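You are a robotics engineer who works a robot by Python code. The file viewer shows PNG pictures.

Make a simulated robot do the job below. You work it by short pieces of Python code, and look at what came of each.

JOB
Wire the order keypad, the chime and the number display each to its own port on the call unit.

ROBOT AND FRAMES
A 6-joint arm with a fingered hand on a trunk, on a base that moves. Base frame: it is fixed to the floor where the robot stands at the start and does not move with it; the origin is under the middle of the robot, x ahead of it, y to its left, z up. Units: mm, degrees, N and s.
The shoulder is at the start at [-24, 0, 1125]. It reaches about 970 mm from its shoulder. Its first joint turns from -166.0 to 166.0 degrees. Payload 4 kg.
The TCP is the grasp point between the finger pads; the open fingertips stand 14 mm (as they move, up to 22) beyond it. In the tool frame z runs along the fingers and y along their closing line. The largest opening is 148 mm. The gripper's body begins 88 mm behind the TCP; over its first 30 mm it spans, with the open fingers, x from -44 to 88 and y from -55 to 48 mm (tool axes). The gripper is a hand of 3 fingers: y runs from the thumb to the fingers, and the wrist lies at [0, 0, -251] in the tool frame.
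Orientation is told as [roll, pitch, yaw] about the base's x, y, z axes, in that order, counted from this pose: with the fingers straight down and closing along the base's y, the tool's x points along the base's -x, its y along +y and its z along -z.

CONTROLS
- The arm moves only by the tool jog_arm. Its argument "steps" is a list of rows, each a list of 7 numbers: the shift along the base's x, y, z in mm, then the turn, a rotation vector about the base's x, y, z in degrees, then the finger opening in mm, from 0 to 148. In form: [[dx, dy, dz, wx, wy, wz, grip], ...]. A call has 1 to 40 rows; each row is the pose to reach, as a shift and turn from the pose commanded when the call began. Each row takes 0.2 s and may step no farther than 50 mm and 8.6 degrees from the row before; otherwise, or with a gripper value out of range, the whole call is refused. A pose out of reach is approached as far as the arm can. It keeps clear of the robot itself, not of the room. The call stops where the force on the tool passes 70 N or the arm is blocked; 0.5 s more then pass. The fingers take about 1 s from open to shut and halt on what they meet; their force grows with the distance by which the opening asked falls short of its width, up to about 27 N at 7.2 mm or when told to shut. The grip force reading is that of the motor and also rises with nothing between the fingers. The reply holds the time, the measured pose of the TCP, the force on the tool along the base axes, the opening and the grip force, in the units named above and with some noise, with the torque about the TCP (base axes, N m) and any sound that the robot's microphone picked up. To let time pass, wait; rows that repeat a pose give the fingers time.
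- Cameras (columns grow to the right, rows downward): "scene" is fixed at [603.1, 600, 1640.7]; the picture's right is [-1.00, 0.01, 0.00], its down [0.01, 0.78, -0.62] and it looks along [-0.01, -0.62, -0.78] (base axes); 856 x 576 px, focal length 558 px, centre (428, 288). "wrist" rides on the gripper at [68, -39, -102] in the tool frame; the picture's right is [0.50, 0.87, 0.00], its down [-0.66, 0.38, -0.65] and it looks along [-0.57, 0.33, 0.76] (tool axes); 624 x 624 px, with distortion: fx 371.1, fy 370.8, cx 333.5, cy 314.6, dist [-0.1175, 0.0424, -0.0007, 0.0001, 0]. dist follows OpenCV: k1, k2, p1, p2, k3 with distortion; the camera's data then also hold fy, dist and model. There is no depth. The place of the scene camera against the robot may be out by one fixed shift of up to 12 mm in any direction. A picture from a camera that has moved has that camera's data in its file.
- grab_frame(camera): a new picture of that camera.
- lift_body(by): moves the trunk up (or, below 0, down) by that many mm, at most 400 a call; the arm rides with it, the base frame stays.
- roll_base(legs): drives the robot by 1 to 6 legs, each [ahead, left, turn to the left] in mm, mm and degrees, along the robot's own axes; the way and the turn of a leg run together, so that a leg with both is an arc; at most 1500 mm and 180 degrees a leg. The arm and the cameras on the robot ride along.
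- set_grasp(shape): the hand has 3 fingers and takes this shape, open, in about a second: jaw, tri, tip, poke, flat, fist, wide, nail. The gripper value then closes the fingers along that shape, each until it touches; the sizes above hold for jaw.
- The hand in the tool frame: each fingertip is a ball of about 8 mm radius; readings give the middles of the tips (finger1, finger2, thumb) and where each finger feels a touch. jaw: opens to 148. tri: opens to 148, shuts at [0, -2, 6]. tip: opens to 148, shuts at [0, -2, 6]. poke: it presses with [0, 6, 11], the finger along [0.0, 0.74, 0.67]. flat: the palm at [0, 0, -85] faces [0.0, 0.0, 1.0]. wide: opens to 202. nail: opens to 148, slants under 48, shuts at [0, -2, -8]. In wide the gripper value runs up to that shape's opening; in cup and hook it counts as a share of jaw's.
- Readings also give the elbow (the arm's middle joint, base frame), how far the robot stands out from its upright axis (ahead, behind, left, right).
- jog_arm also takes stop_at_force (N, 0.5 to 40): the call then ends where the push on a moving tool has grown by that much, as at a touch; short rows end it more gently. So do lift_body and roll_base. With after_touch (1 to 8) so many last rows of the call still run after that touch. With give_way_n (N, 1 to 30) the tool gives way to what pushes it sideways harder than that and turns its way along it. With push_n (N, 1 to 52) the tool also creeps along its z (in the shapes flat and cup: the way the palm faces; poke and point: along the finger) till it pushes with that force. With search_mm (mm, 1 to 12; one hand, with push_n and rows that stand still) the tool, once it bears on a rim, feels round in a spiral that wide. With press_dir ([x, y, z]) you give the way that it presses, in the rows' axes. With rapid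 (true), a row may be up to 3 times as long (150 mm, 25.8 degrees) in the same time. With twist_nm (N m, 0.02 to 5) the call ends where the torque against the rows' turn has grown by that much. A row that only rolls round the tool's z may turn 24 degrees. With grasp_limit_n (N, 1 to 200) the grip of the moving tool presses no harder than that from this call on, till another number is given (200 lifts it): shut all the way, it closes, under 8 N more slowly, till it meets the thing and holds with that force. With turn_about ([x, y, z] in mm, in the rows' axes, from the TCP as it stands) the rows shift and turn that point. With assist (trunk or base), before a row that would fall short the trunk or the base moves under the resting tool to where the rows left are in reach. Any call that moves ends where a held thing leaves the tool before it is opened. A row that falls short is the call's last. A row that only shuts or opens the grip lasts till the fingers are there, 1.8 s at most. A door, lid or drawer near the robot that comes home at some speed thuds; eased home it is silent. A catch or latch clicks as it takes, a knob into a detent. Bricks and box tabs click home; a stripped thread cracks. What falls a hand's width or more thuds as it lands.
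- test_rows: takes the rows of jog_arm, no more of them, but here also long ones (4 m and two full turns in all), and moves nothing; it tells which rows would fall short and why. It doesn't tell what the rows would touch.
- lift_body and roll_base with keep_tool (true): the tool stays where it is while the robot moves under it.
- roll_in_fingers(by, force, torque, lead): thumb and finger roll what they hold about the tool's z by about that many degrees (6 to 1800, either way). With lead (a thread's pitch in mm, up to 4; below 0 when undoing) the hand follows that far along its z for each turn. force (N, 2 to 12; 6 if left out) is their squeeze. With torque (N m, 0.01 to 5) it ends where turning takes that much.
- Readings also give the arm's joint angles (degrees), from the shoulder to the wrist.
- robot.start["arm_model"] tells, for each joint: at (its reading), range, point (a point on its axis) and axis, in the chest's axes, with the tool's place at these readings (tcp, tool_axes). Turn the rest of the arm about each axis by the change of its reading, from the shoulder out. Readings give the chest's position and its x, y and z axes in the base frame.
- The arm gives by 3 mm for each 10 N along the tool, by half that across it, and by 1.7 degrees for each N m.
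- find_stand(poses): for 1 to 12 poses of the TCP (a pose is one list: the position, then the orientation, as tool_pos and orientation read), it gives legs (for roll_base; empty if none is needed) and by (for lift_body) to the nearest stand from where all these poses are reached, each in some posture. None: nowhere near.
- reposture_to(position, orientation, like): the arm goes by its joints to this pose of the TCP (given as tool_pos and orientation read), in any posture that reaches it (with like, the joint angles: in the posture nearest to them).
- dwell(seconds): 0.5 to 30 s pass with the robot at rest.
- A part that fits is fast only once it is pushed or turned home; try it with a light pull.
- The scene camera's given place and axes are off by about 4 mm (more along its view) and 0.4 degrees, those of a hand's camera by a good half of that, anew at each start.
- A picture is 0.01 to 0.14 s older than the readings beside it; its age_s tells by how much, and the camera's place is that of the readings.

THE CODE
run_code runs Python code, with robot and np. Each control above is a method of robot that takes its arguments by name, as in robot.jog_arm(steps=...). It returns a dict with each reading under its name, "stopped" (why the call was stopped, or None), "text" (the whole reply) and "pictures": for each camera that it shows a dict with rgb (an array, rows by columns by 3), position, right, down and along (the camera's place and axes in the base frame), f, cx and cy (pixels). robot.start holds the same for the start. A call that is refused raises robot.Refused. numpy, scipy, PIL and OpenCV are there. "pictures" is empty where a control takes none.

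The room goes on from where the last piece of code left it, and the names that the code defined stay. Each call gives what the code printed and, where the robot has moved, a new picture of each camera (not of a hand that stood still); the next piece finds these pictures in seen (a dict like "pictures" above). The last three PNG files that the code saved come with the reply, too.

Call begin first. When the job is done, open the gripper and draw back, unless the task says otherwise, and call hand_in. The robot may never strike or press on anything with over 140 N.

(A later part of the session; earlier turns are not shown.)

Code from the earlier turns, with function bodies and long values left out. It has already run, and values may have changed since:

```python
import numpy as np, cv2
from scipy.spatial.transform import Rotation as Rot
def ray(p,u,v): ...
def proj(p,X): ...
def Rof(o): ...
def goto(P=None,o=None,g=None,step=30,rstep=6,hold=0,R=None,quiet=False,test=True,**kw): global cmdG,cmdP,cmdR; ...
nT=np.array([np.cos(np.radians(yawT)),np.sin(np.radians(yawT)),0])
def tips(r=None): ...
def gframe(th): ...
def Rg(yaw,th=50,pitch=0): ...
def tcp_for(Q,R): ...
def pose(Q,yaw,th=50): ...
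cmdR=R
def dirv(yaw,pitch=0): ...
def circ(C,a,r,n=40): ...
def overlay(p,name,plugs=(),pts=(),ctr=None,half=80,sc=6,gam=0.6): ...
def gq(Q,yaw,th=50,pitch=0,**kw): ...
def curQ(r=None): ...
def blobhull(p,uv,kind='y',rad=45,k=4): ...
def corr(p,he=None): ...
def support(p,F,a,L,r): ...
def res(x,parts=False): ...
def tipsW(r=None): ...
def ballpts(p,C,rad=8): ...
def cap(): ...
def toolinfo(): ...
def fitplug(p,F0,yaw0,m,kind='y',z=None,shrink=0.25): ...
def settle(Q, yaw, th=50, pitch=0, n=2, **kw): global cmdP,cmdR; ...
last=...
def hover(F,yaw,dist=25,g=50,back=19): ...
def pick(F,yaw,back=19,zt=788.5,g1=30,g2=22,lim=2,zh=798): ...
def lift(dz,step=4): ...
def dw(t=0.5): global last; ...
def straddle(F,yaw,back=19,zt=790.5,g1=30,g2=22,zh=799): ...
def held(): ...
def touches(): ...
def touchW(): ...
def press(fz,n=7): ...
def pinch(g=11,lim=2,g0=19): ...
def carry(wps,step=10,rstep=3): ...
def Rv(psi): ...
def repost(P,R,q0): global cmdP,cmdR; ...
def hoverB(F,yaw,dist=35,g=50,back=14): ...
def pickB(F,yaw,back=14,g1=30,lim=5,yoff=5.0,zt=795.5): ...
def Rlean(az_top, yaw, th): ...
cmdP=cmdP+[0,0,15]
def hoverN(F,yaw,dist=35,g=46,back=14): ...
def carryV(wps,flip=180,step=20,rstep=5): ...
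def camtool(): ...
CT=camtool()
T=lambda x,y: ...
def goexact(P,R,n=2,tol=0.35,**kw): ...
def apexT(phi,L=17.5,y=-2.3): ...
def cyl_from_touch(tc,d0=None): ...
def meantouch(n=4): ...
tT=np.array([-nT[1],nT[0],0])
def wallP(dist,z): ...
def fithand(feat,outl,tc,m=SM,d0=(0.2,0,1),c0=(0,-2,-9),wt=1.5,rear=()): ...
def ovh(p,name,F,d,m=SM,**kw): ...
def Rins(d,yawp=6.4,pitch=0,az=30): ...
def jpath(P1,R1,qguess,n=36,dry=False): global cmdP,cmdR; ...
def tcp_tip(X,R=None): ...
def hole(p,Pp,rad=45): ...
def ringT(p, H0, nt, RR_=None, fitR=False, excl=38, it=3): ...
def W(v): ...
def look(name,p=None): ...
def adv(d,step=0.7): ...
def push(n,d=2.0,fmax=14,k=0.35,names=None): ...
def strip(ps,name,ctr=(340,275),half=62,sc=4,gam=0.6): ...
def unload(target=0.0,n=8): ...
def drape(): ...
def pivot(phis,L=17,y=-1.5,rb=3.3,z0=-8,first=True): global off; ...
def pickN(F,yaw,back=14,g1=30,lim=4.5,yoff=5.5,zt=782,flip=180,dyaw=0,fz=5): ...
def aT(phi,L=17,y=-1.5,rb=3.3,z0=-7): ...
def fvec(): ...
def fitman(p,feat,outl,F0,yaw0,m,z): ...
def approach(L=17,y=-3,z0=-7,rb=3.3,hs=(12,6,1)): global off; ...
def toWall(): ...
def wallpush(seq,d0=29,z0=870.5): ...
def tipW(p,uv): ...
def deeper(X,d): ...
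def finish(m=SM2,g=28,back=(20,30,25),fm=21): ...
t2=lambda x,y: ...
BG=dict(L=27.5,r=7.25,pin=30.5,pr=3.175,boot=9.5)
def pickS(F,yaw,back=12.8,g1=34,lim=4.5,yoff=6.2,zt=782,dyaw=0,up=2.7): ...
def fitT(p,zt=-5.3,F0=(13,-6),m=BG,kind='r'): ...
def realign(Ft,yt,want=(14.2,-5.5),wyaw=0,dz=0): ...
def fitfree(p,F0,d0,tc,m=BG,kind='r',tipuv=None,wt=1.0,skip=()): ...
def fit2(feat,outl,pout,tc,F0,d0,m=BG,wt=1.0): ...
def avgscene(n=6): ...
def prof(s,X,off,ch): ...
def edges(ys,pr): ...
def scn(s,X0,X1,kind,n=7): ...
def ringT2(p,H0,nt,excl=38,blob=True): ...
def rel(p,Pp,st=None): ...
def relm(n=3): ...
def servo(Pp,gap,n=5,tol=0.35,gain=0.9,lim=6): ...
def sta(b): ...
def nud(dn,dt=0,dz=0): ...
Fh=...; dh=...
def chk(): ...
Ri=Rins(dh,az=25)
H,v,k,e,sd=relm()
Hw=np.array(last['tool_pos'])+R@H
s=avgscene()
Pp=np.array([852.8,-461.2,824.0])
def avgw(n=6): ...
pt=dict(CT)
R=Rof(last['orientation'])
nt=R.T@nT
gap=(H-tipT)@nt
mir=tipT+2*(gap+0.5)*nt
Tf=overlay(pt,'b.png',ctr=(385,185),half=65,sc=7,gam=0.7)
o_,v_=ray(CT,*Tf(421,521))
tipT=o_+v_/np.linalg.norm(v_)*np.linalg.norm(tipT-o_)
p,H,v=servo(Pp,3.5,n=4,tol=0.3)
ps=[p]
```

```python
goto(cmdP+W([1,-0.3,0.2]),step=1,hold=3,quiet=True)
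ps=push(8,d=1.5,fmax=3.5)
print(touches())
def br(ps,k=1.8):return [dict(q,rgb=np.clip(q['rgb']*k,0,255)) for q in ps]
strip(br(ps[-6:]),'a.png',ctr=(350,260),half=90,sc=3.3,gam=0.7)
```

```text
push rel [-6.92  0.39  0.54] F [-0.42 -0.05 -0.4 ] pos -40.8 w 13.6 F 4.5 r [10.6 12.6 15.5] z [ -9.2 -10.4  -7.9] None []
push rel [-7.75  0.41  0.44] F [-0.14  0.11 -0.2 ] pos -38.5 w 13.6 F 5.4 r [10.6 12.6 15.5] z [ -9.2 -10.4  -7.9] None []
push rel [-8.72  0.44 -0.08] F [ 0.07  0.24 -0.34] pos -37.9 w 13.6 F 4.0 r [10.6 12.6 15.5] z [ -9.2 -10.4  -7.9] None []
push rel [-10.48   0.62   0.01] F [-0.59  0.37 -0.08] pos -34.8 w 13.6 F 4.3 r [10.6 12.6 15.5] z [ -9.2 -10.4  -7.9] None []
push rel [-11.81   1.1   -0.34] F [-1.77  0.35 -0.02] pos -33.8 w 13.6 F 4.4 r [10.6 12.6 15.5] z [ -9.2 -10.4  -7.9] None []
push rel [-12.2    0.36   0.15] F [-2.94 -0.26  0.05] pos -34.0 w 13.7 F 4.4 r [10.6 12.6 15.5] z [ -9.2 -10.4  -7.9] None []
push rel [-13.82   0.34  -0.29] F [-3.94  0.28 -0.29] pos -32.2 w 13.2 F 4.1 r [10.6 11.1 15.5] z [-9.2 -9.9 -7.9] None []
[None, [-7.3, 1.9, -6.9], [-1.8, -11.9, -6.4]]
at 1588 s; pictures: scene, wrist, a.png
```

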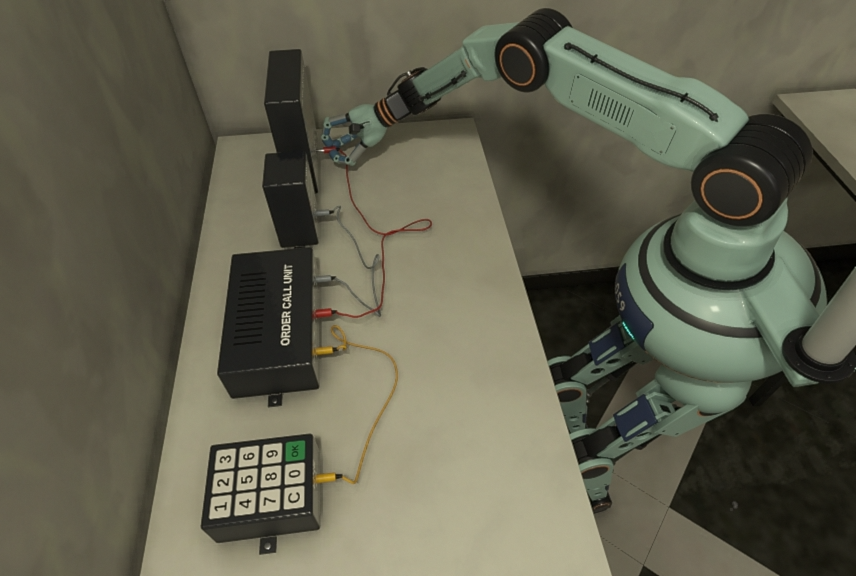

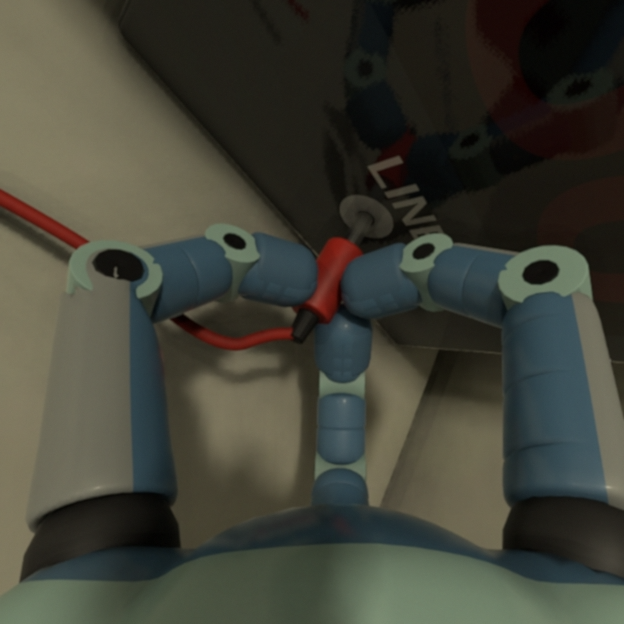

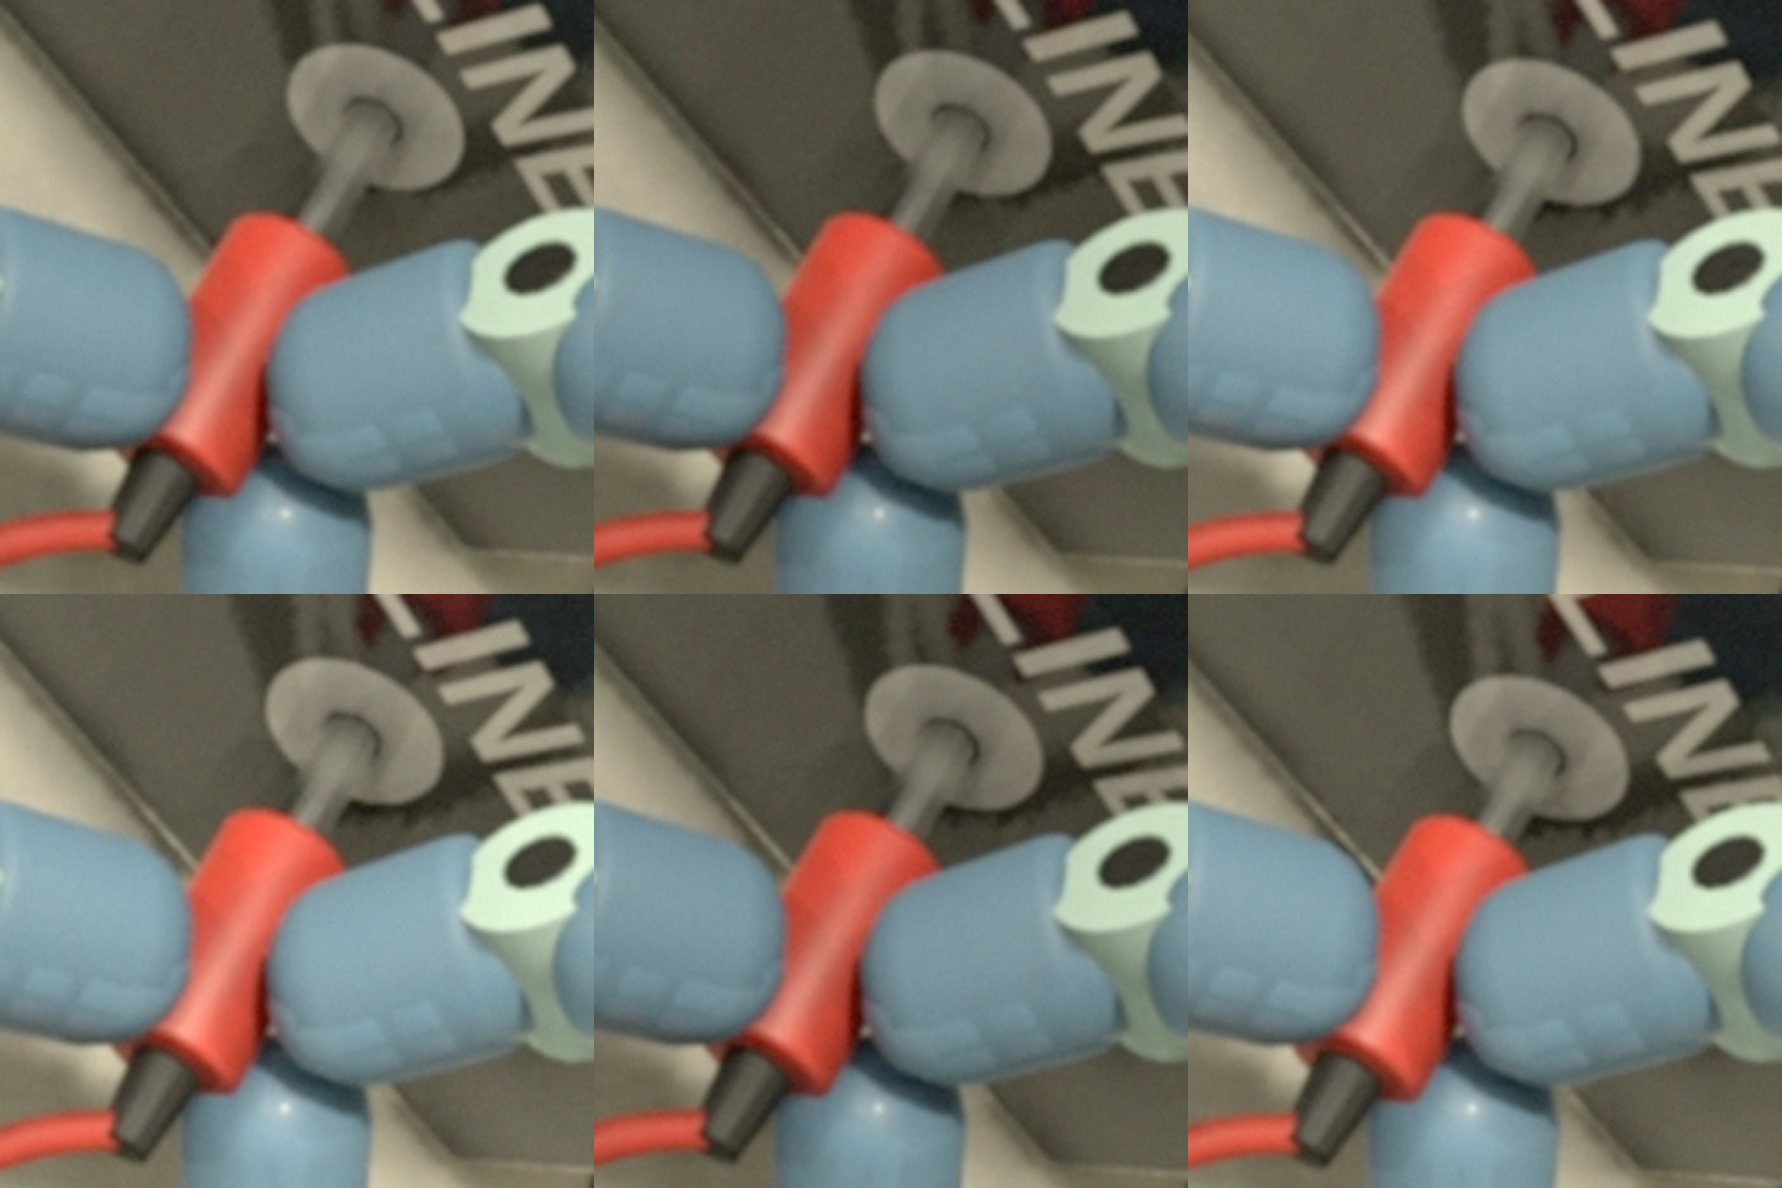

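```python
goto(hold=4,quiet=True,grasp_limit_n=7);dw(0.5);print(tips(),touches(),fvec())
ps=[cap()]+push(4,d=1.5,fmax=5.5)
print(touches())
strip(br(ps[-6:]),'a.png',ctr=(350,260),half=90,sc=3.3,gam=0.7)
```

```text
w 13.6 F 7.0 r [ 9.7 11.1 15.5] z [-11.3  -9.9  -7.9] [[5.0, 0.6, -3.7], [-7.1, 2.3, -5.4], [-1.6, -13.0, -5.9]] [-2.9   0.6   0.15]
push rel [-16.19   0.33  -0.1 ] F [-3.15 -0.22 -0.03] pos -31.7 w 13.5 F 7.4 r [ 9.7 11.3 15.5] z [-11.3 -12.1  -7.9] None []
push rel [-17.29   0.42   0.41] F [-4.17 -1.04  1.11] pos -29.7 w 13.6 F 7.1 r [ 9.7 11.3 15.5] z [-11.3 -12.1  -7.9] None []
push rel [-17.96   0.51   0.22] F [-4.8  -0.53  0.56] pos -29.4 w 13.6 F 7.4 r [ 9.7 11.3 15.5] z [-11.3 -12.1  -7.9] None []
push rel [-19.59   0.77   0.03] F [-3.39  0.72  0.56] pos -27.5 w 13.6 F 6.6 r [ 9.7 11.3 15.5] z [-11.3 -12.1  -7.9] None []
[[5.7, -0.4, -2.9], [-7.2, 1.5, -6.1], [-1.9, -11.9, -4.9]]
at 1594 s; pictures: scene, wrist, a.png
```

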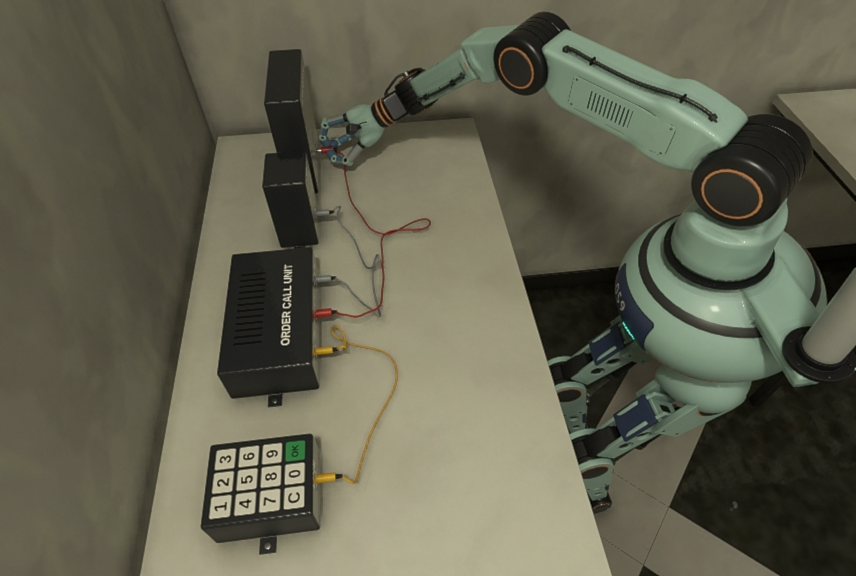

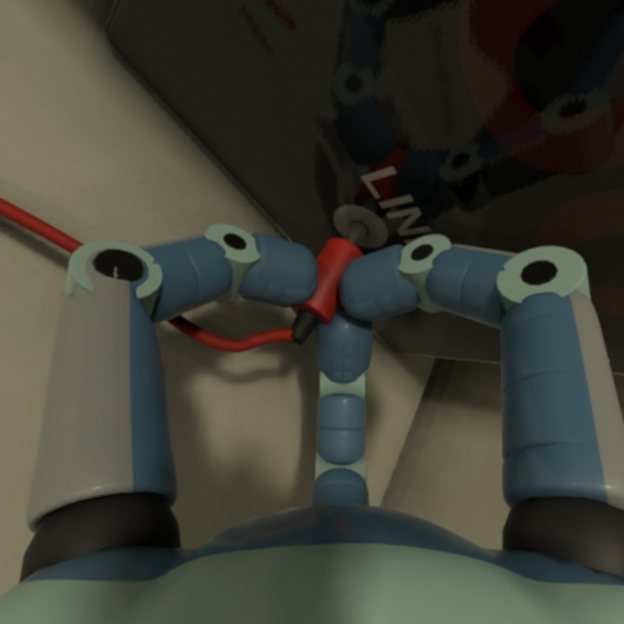

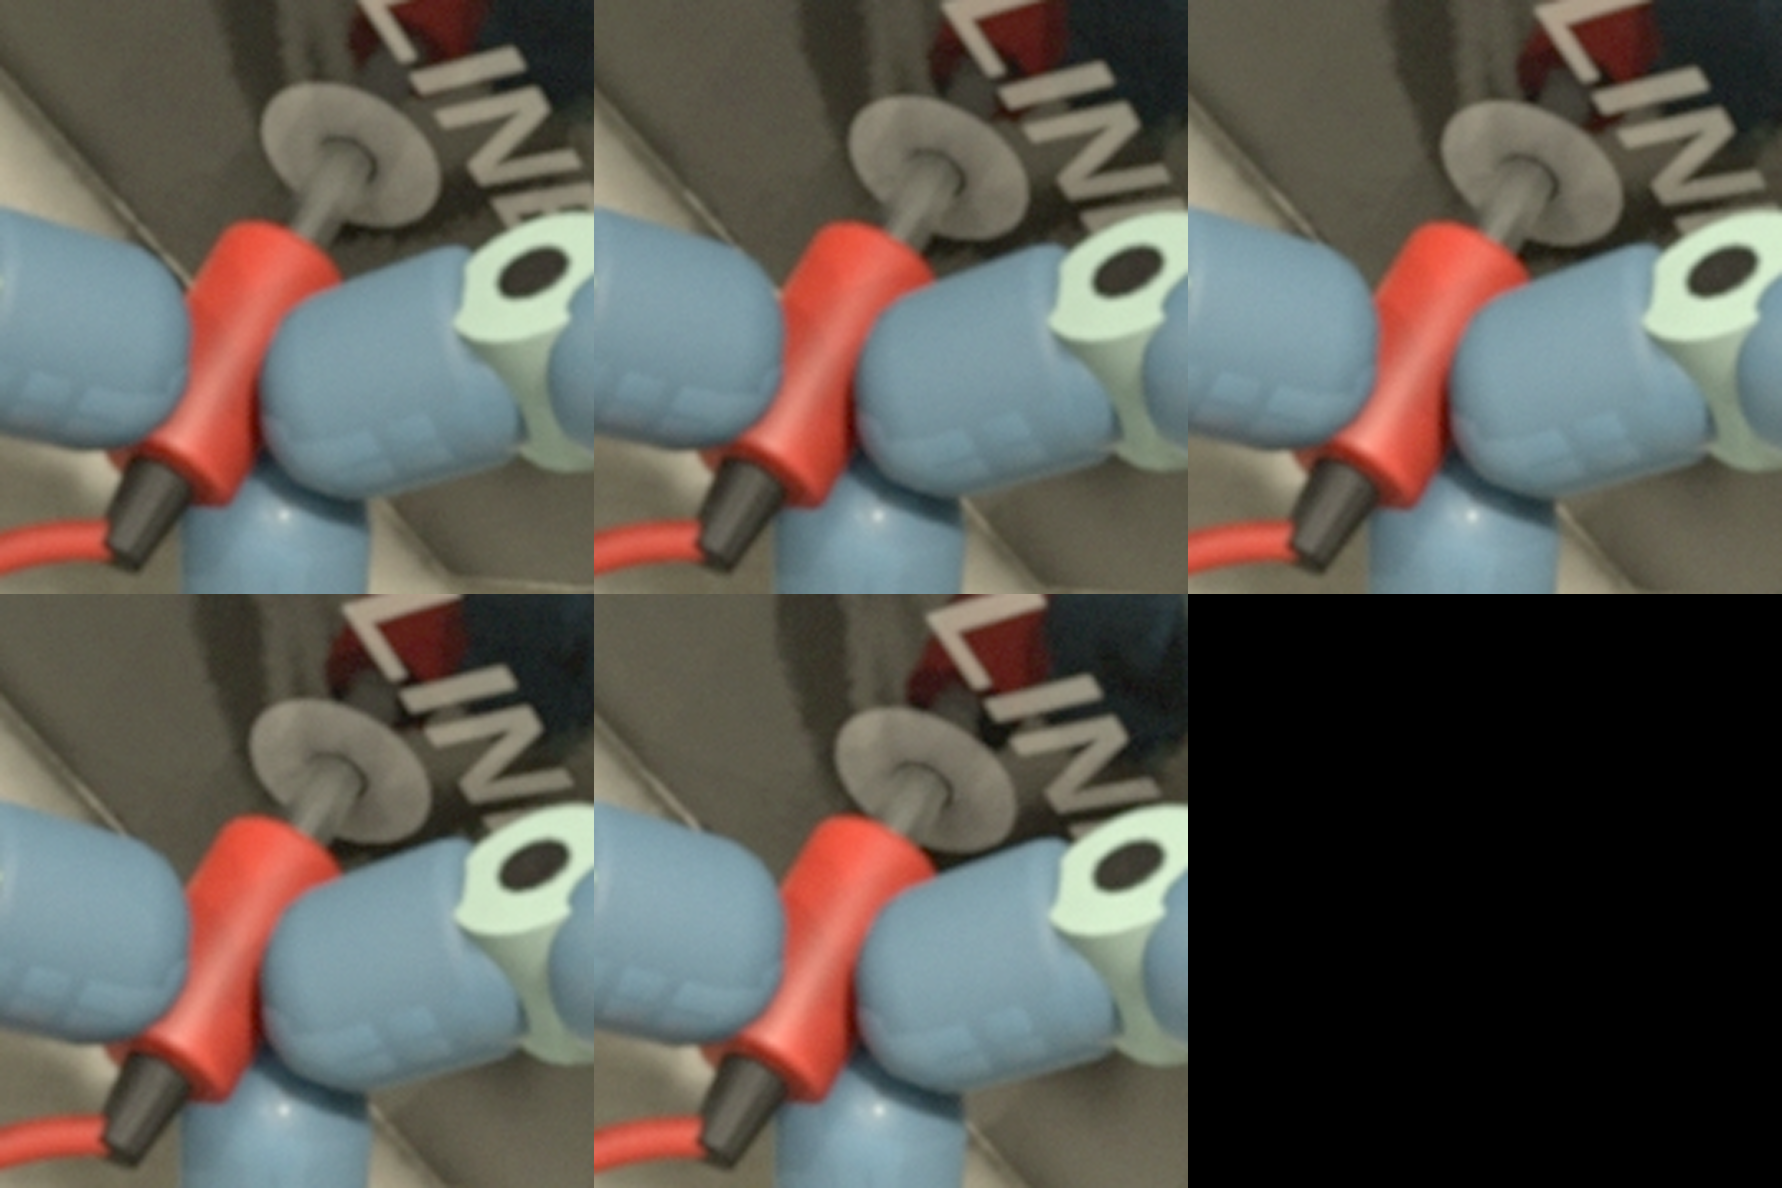

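```python
unload(n=6)
goto(g=25,hold=4,quiet=True);print(tips(),touches(),fvec());p1=cap()
H,v,k,e,sd=relm();print(v,k,e)
R=Rof(last['orientation']);nt=R.T@nT
Hc=cmdP+cmdR@H
Qw=Hc-nT*(13.3+19.5)
R2=Rot.from_rotvec(-9*tT,degrees=True).as_matrix()@cmdR
P2=Qw-R2@np.array([-0.7,-2.3,-8.5]);print('move',(P2-cmdP)@nT,(P2-cmdP)@tT,(P2-cmdP)[2],R2[:,2])
assert np.linalg.norm(P2-cmdP)<10
r=goto(P2,R=R2,rstep=1.5,step=1,hold=3,quiet=True,stop_at_force=3);print(r['stopped'],last['joint angles'],tips(),touches(),fvec());p2=cap()
H,v,k,e,sd=relm();R=Rof(last['orientation']);nt=R.T@nT;s_=(H[2]+8.5)/nt[2];print('axis crosses z=-8.5 at',H-nt*s_,'dist',s_,k,e)
strip(br([p1,p2]),'a.png',ctr=(350,260),half=90,sc=3.3,gam=0.7)
```

```text
unload [0.59 0.08 0.26] -28.0
w 24.5 F 0.0 r [18.8 19.1 21.4] z [-7.6 -7.6 -7.9] [None, None, None] [ 0.05 -0.13  0.25]
[-18.99   0.52  -0.1 ] 66 0.09976308402155795
move 3.548008596076446 -0.7922478130267795 -3.768523279599549 [ 0.91  0.05 -0.4 ]
None [50.4, 77.3, 0.0, 52.4, -74.4, -47.3, 114.7] w 24.5 F 0.0 r [18.8 19.1 21.4] z [-7.6 -7.6 -7.9] [None, None, None] [0.21 0.09 0.12]
axis crosses z=-8.5 at [-1.13 -2.26 -8.5 ] dist 34.05096768479736 62 0.08333845893724952
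at 1602 s; pictures: scene, wrist, a.png
```

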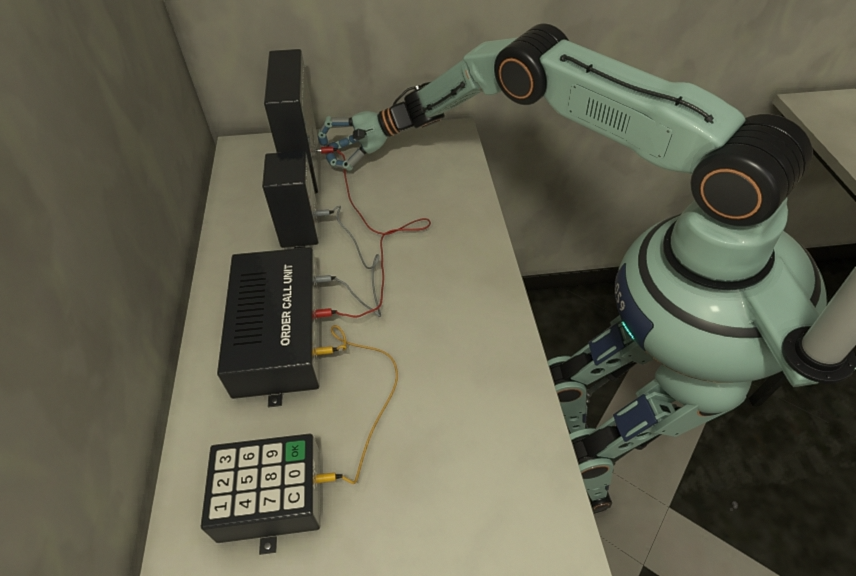

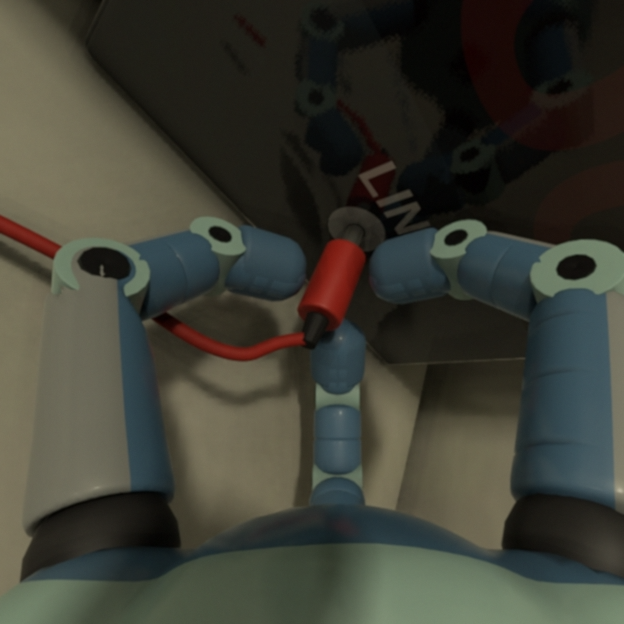

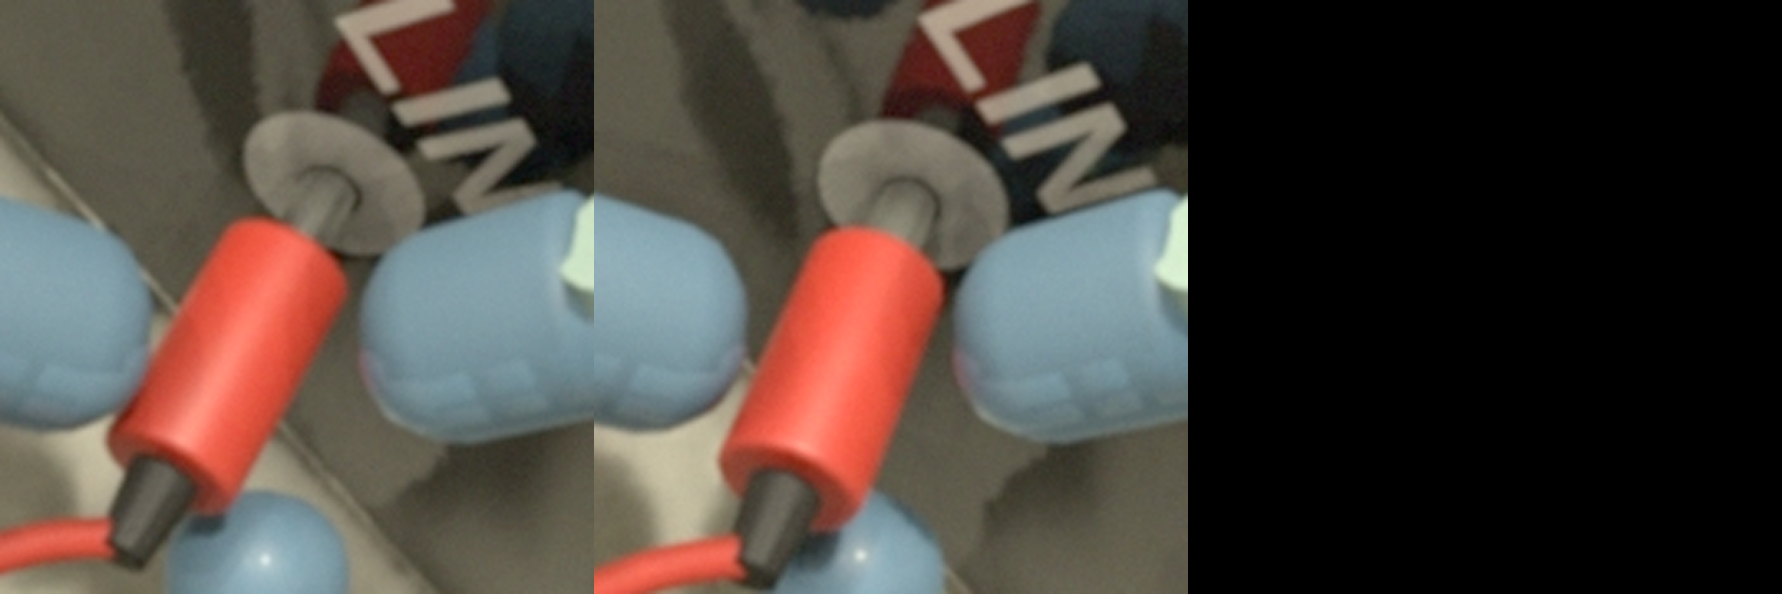

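```python
goto(g=0,hold=8,quiet=True,grasp_limit_n=5);dw(0.5);print(tips(),touches(),fvec());ps=[cap()]
unload(n=3)
goto(hold=5,quiet=True,grasp_limit_n=20);dw(0.5);print(tips(),touches(),fvec());ps.append(cap())
R=Rof(last['orientation']);H,v,k,e,sd=relm();tipT=H+R.T@nT*17.2
ps+=push(9,d=1.6,fmax=16)
print(touches())
strip(br(ps[1:2]+ps[-5:]),'a.png',ctr=(350,265),half=85,sc=3.5,gam=0.7)
```

```text
w 13.4 F 5.4 r [14.2 13.4 15.7] z [-7.7 -8.5 -7.5] [[9.1, 3.1, -0.6], [-6.4, 2.9, -10.2], [-1.2, -10.9, -7.2]] [0.98 0.81 1.17]
unload [-0.13 -0.11  0.63] -24.6
w 12.7 F 20.1 r [14.2 12.7 14. ] z [ -8.8 -10.1  -9.9] [[8.0, 3.2, -0.8], [-6.4, 3.2, -9.8], [-0.5, -9.8, -10.0]] [ 1.75 -0.37  2.68]
push rel [-17.68   0.4   -0.27] F [-2.33  0.7   0.78] pos -23.9 w 12.7 F 20.2 r [14.2 12.7 14. ] z [ -8.8 -10.1  -9.9] None []
push rel [-17.93   0.15  -0.45] F [-4.79 -0.47 -0.03] pos -21.7 w 12.8 F 20.2 r [14.2 12.7 14. ] z [ -8.8 -10.1  -9.9] None []
push rel [-18.6   0.3  -0.5] F [-9.49  0.59 -0.06] pos -21.2 w 13.2 F 19.8 r [14.2 12.3 14. ] z [ -8.8 -10.2  -9.9] None []
push rel [-19.29   0.94  -0.26] F [-11.21   1.46   0.21] pos -22.3 w 13.8 F 20.0 r [14.2 11.6 15.1] z [-8.8 -9.7 -9.1] None []
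push rel [-19.74   0.71  -0.55] F [-13.67   1.42   0.4 ] pos -21.7 w 14.6 F 20.4 r [13.5 11.6 15.1] z [-9.8 -9.7 -9.1] None []
push rel [-21.39   0.56  -0.41] F [-14.09   0.28   1.42] pos -20.2 w 14.8 F 19.5 r [13.5 12.8 15.1] z [-9.8 -9.7 -9.1] None []
push rel [-22.17   0.53  -0.64] F [-16.62   0.51  -1.09] pos -19.1 w 14.7 F 20.2 r [13.5 12.8 15.1] z [-9.8 -9.7 -9.1] None []
[[7.4, 3.2, -3.7], [-7.5, 3.0, -11.1], [-1.2, -9.8, -8.8]]
at 1619 s; pictures: scene, wrist, a.png
```

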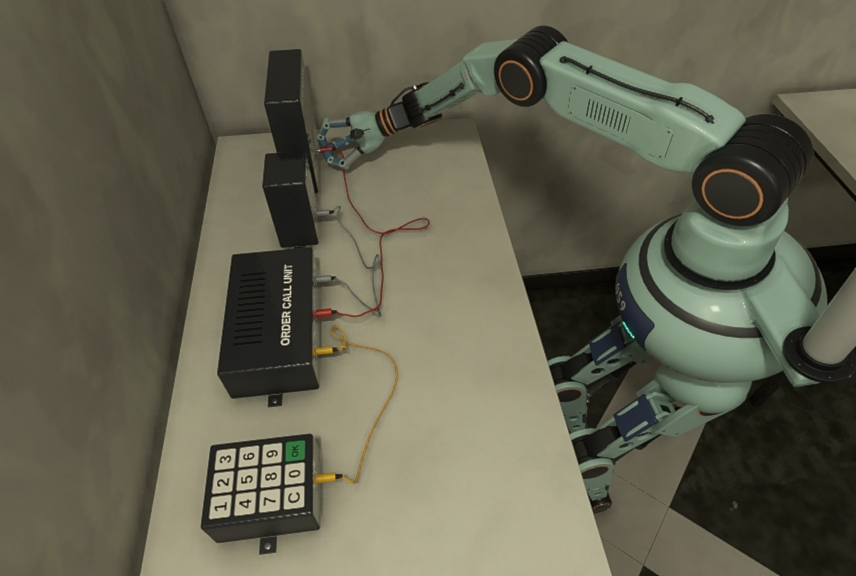

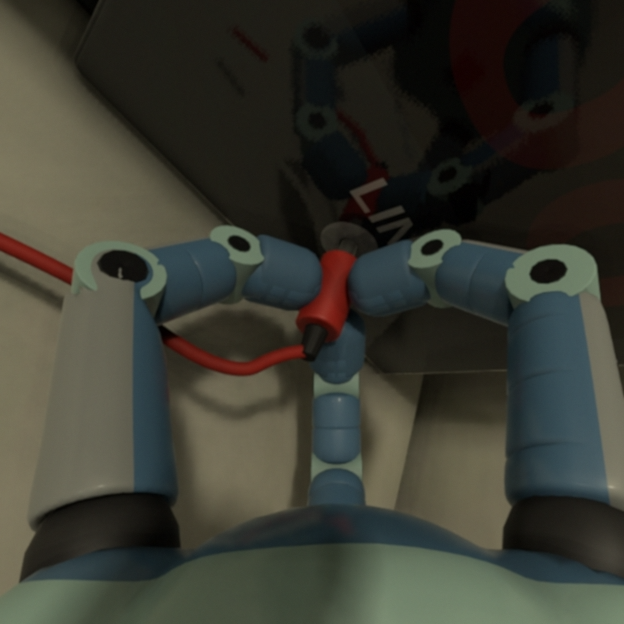

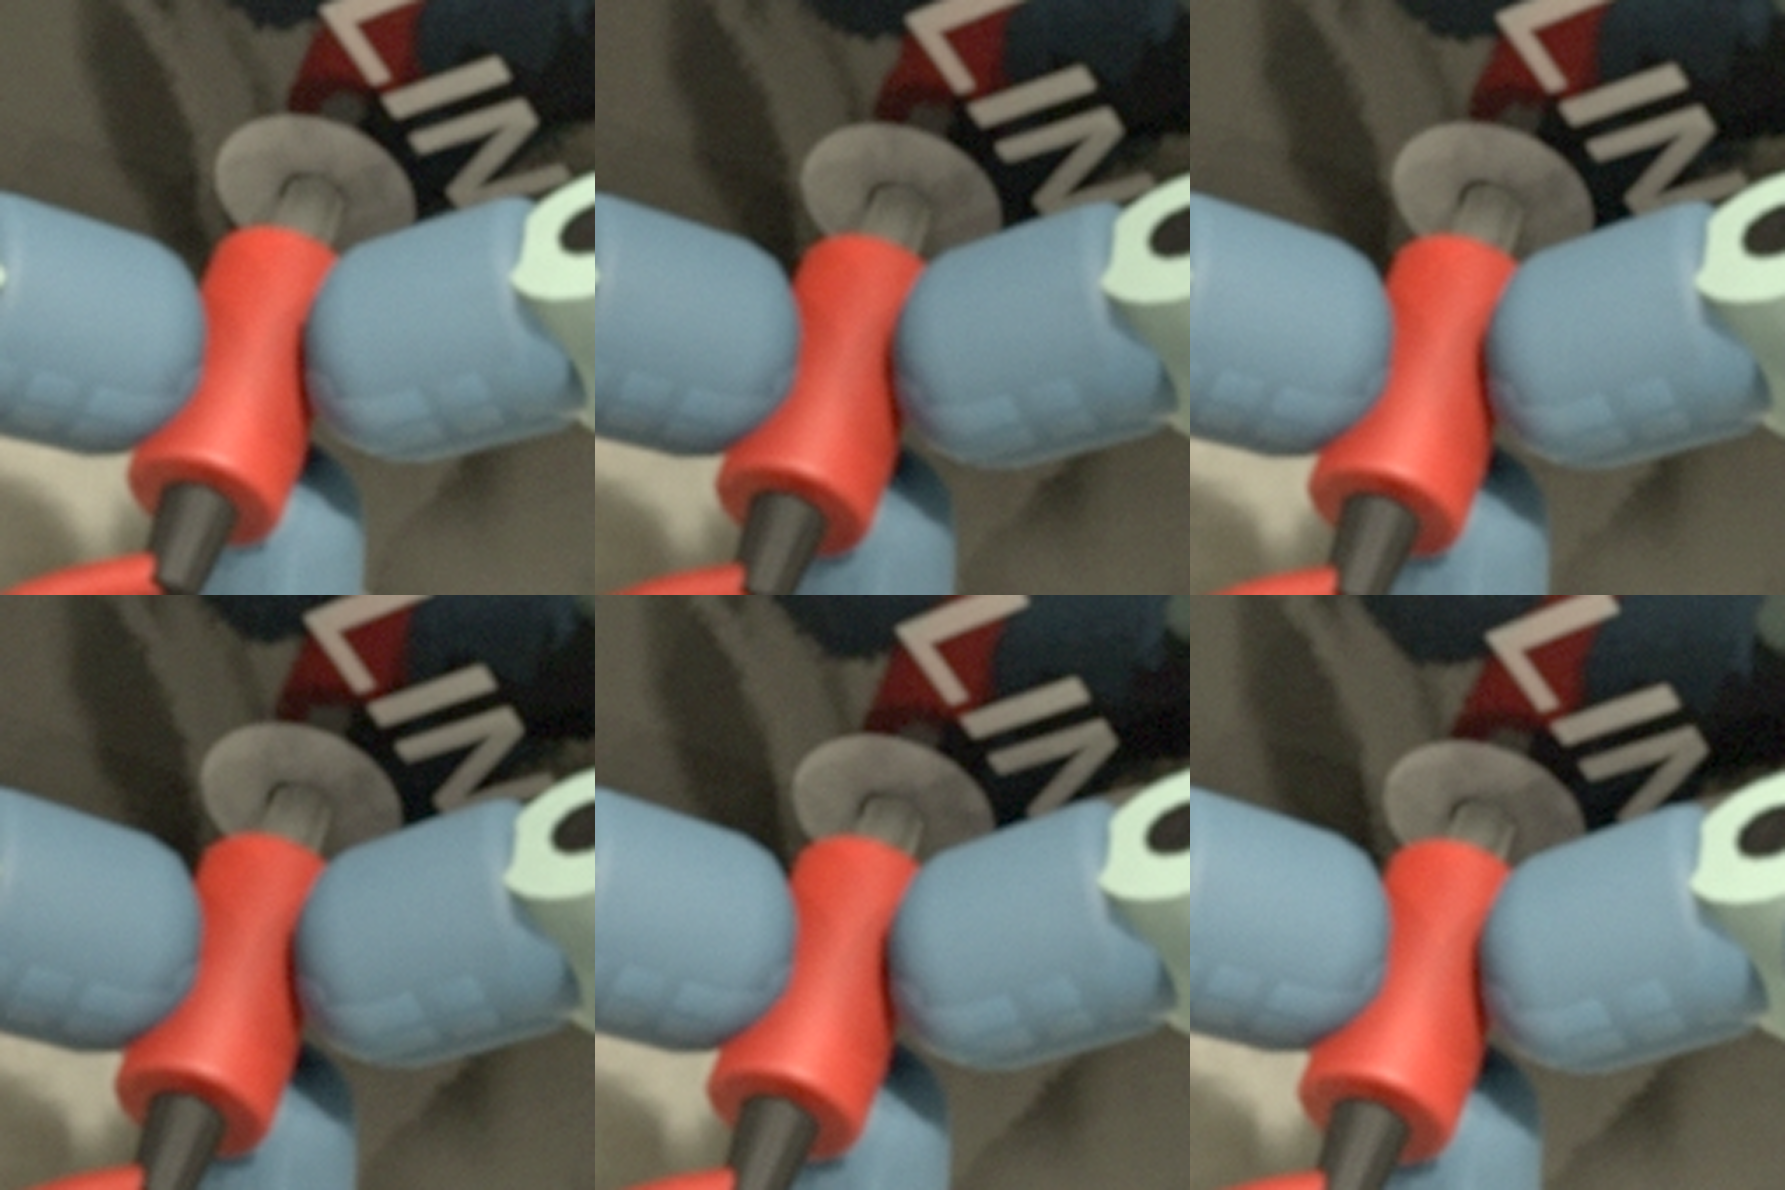

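```python
goto(hold=4,quiet=True,grasp_limit_n=25);dw(0.5);print(tips(),touches(),fvec());ps=[cap()]
for i in range(5):
    f0=-fvec()[0];ps+=push(1,d=1.4,fmax=22)
    if -fvec()[0]>22 or -fvec()[0]<f0-2:break
print(touches())
strip(br(ps[-6:]),'a.png',ctr=(350,265),half=85,sc=3.5,gam=0.7)
```

```text
w 14.5 F 25.1 r [13.5 12.8 15.1] z [-9.8 -9.7 -9.1] [[7.0, 1.8, -3.3], [-8.0, 3.0, -9.6], [-1.2, -10.3, -8.7]] [-16.03   0.34  -1.23]
push rel [-22.96   0.54  -0.45] F [-18.07   0.92  -0.17] pos -18.1 w 14.6 F 24.9 r [13.5 12.8 15.1] z [-9.8 -9.7 -9.1] None []
push rel [-23.2    0.37  -0.57] F [-18.54   0.12  -0.3 ] pos -17.7 w 14.6 F 24.9 r [13.5 12.8 15.1] z [-9.8 -9.7 -9.1] None []
push rel [-25.83   0.23  -0.68] F [-15.84  -1.43  -0.39] pos -15.7 w 14.5 F 24.5 r [13.5 12.8 15.1] z [-9.8 -9.7 -9.1] None []
[[7.5, 2.1, -2.8], [-8.3, 3.2, -9.2], [-1.2, -9.7, -8.0]]
at 1624 s; pictures: scene, wrist, a.png
```

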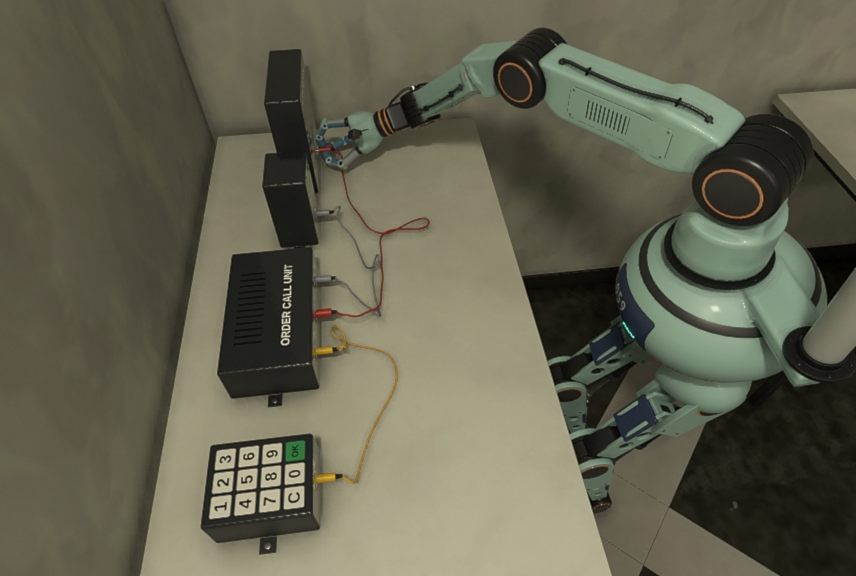

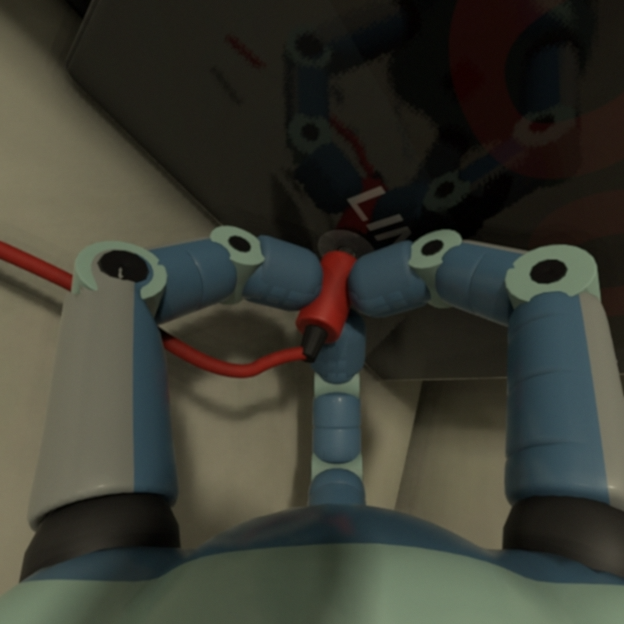

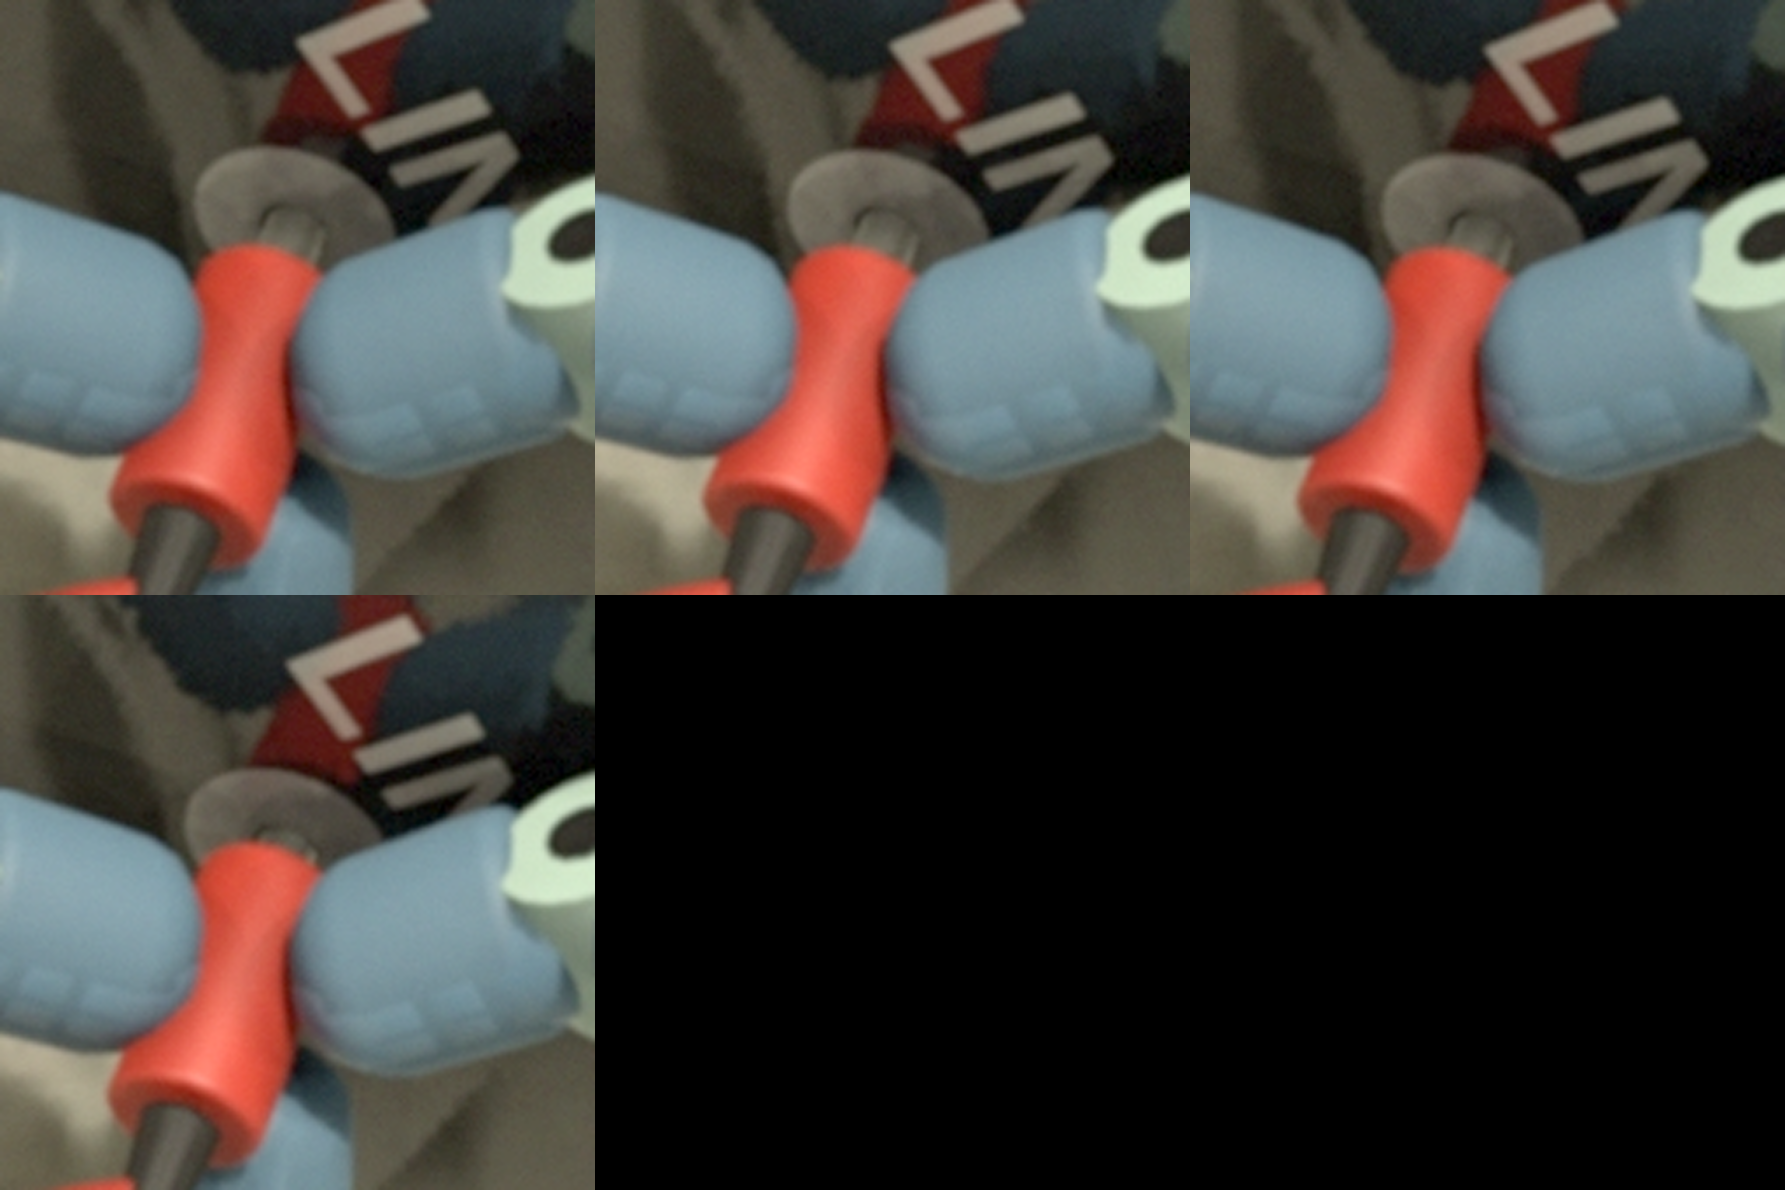

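```python
unload(n=10)
goto(g=22,hold=4,quiet=True);print(tips(),touches(),fvec())
goto(cmdP-nT*6.5,step=1.5,hold=3,quiet=True);print(tips(),touches(),fvec());ps=[cap()]
goto(g=0,hold=8,quiet=True,grasp_limit_n=5);dw(0.5);print(tips(),touches(),fvec())
unload(n=3)
goto(hold=5,quiet=True,grasp_limit_n=24);dw(0.5);print(tips(),touches(),fvec());ps.append(cap())
R=Rof(last['orientation']);H,v,k,e,sd=relm();tipT=H+R.T@nT*23.5
ps+=push(12,d=1.7,fmax=21)
print(touches())
strip(br(ps[0:2]+ps[-4:]),'a.png',ctr=(350,265),half=85,sc=3.5,gam=0.7)
```

```text
unload [-0.53  0.32 -0.23] -16.2
w 22.2 F 0.1 r [18.5 18.7 19.1] z [-9.  -8.2 -7.8] [None, None, None] [-0.49  0.3  -0.12]
w 22.2 F 0.0 r [18.5 18.7 19.1] z [-9.  -8.2 -7.8] [None, None, None] [-0.21  0.36  0.23]
w 13.4 F 4.9 r [11.8 12.8 16.3] z [-8.8 -8.1 -7.4] [[6.1, 2.2, -0.9], [-7.9, 2.3, -9.1], [-1.6, -10.7, -8.8]] [ 0.   -0.98  0.47]
unload [ 0.19 -0.79  0.46] -23.3
w 12.2 F 23.5 r [ 9.4 13.6 15.1] z [-9.7 -9.3 -9.5] [[5.4, 2.3, -3.0], [-7.8, 2.7, -6.5], [-0.9, -11.4, -7.1]] [1.52 0.27 2.53]
push rel [-23.61  -0.01  -0.43] F [-1.73 -0.17  1.46] pos -24.0 w 12.2 F 23.7 r [ 9.4 13.6 15.1] z [-9.7 -9.3 -9.5] None []
push rel [-23.52  -0.05  -1.12] F [-5.27 -0.62  0.09] pos -22.1 w 12.1 F 24.2 r [ 9.4 13.6 15.1] z [-9.7 -9.3 -9.5] None []
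push rel [-24.1    0.16  -1.04] F [-7.8   0.87  0.42] pos -21.8 w 12.4 F 24.0 r [ 9.4 13.6 15.1] z [-9.7 -9.3 -9.5] None []
push rel [-25.     0.21  -1.  ] F [-10.31   0.5    0.6 ] pos -20.4 w 12.2 F 23.5 r [ 9.4 13.6 15.1] z [-9.7 -9.3 -9.5] None []
push rel [-28.03   1.01   0.26] F [-10.23  -0.02   0.7 ] pos -20.6 w 12.2 F 24.0 r [ 9.4 13.6 15.1] z [-9.7 -9.3 -9.5] None []
push rel [ -6.86 -18.84 -24.35] F [-10.19   0.49   0.99] pos -17.9 w 12.2 F 24.0 r [ 9.4 13.6 15.1] z [-9.7 -9.3 -9.5] None []
push rel [-103.91   46.35   59.41] F [-10.97   0.73  -0.13] pos -15.4 w 12.3 F 23.9 r [ 9.4 13.6 16.2] z [-9.7 -9.3 -8.8] None []
push rel [ 65.88 -70.9  -79.  ] F [-11.82   0.3    0.73] pos -14.9 w 12.3 F 24.4 r [ 9.4 13.6 16.2] z [-9.7 -9.3 -8.8] None []
push rel [-93.14  39.51  50.68] F [-14.16  -0.58  -0.84] pos -14.5 w 12.9 F 23.7 r [ 9.4 12.5 16.2] z [-9.7 -8.9 -8.8] None []
push rel [-87.74  34.64  46.47] F [-16.07   0.86  -0.42] pos -12.9 w 13.6 F 24.1 r [ 9.8 12.5 16.2] z [-11.1  -8.9  -8.8] None []
push rel [-78.    27.41  37.23] F [-17.51   1.51   0.62] pos -12.9 w 14.1 F 24.2 r [ 8.5 13.2 16.2] z [-12.   -9.4  -8.8] None []
push rel [-51.36  13.28   0.27] F [-17.42  -1.08  -0.83] pos -10.6 w 13.3 F 24.0 r [ 7.4 14.2 16.2] z [-13.1  -9.4  -8.8] None []
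[[2.2, 0.1, -6.2], [-8.9, 0.6, -4.1], [-3.2, -10.5, -3.4]]
at 1659 s; pictures: scene, wrist, a.png
```

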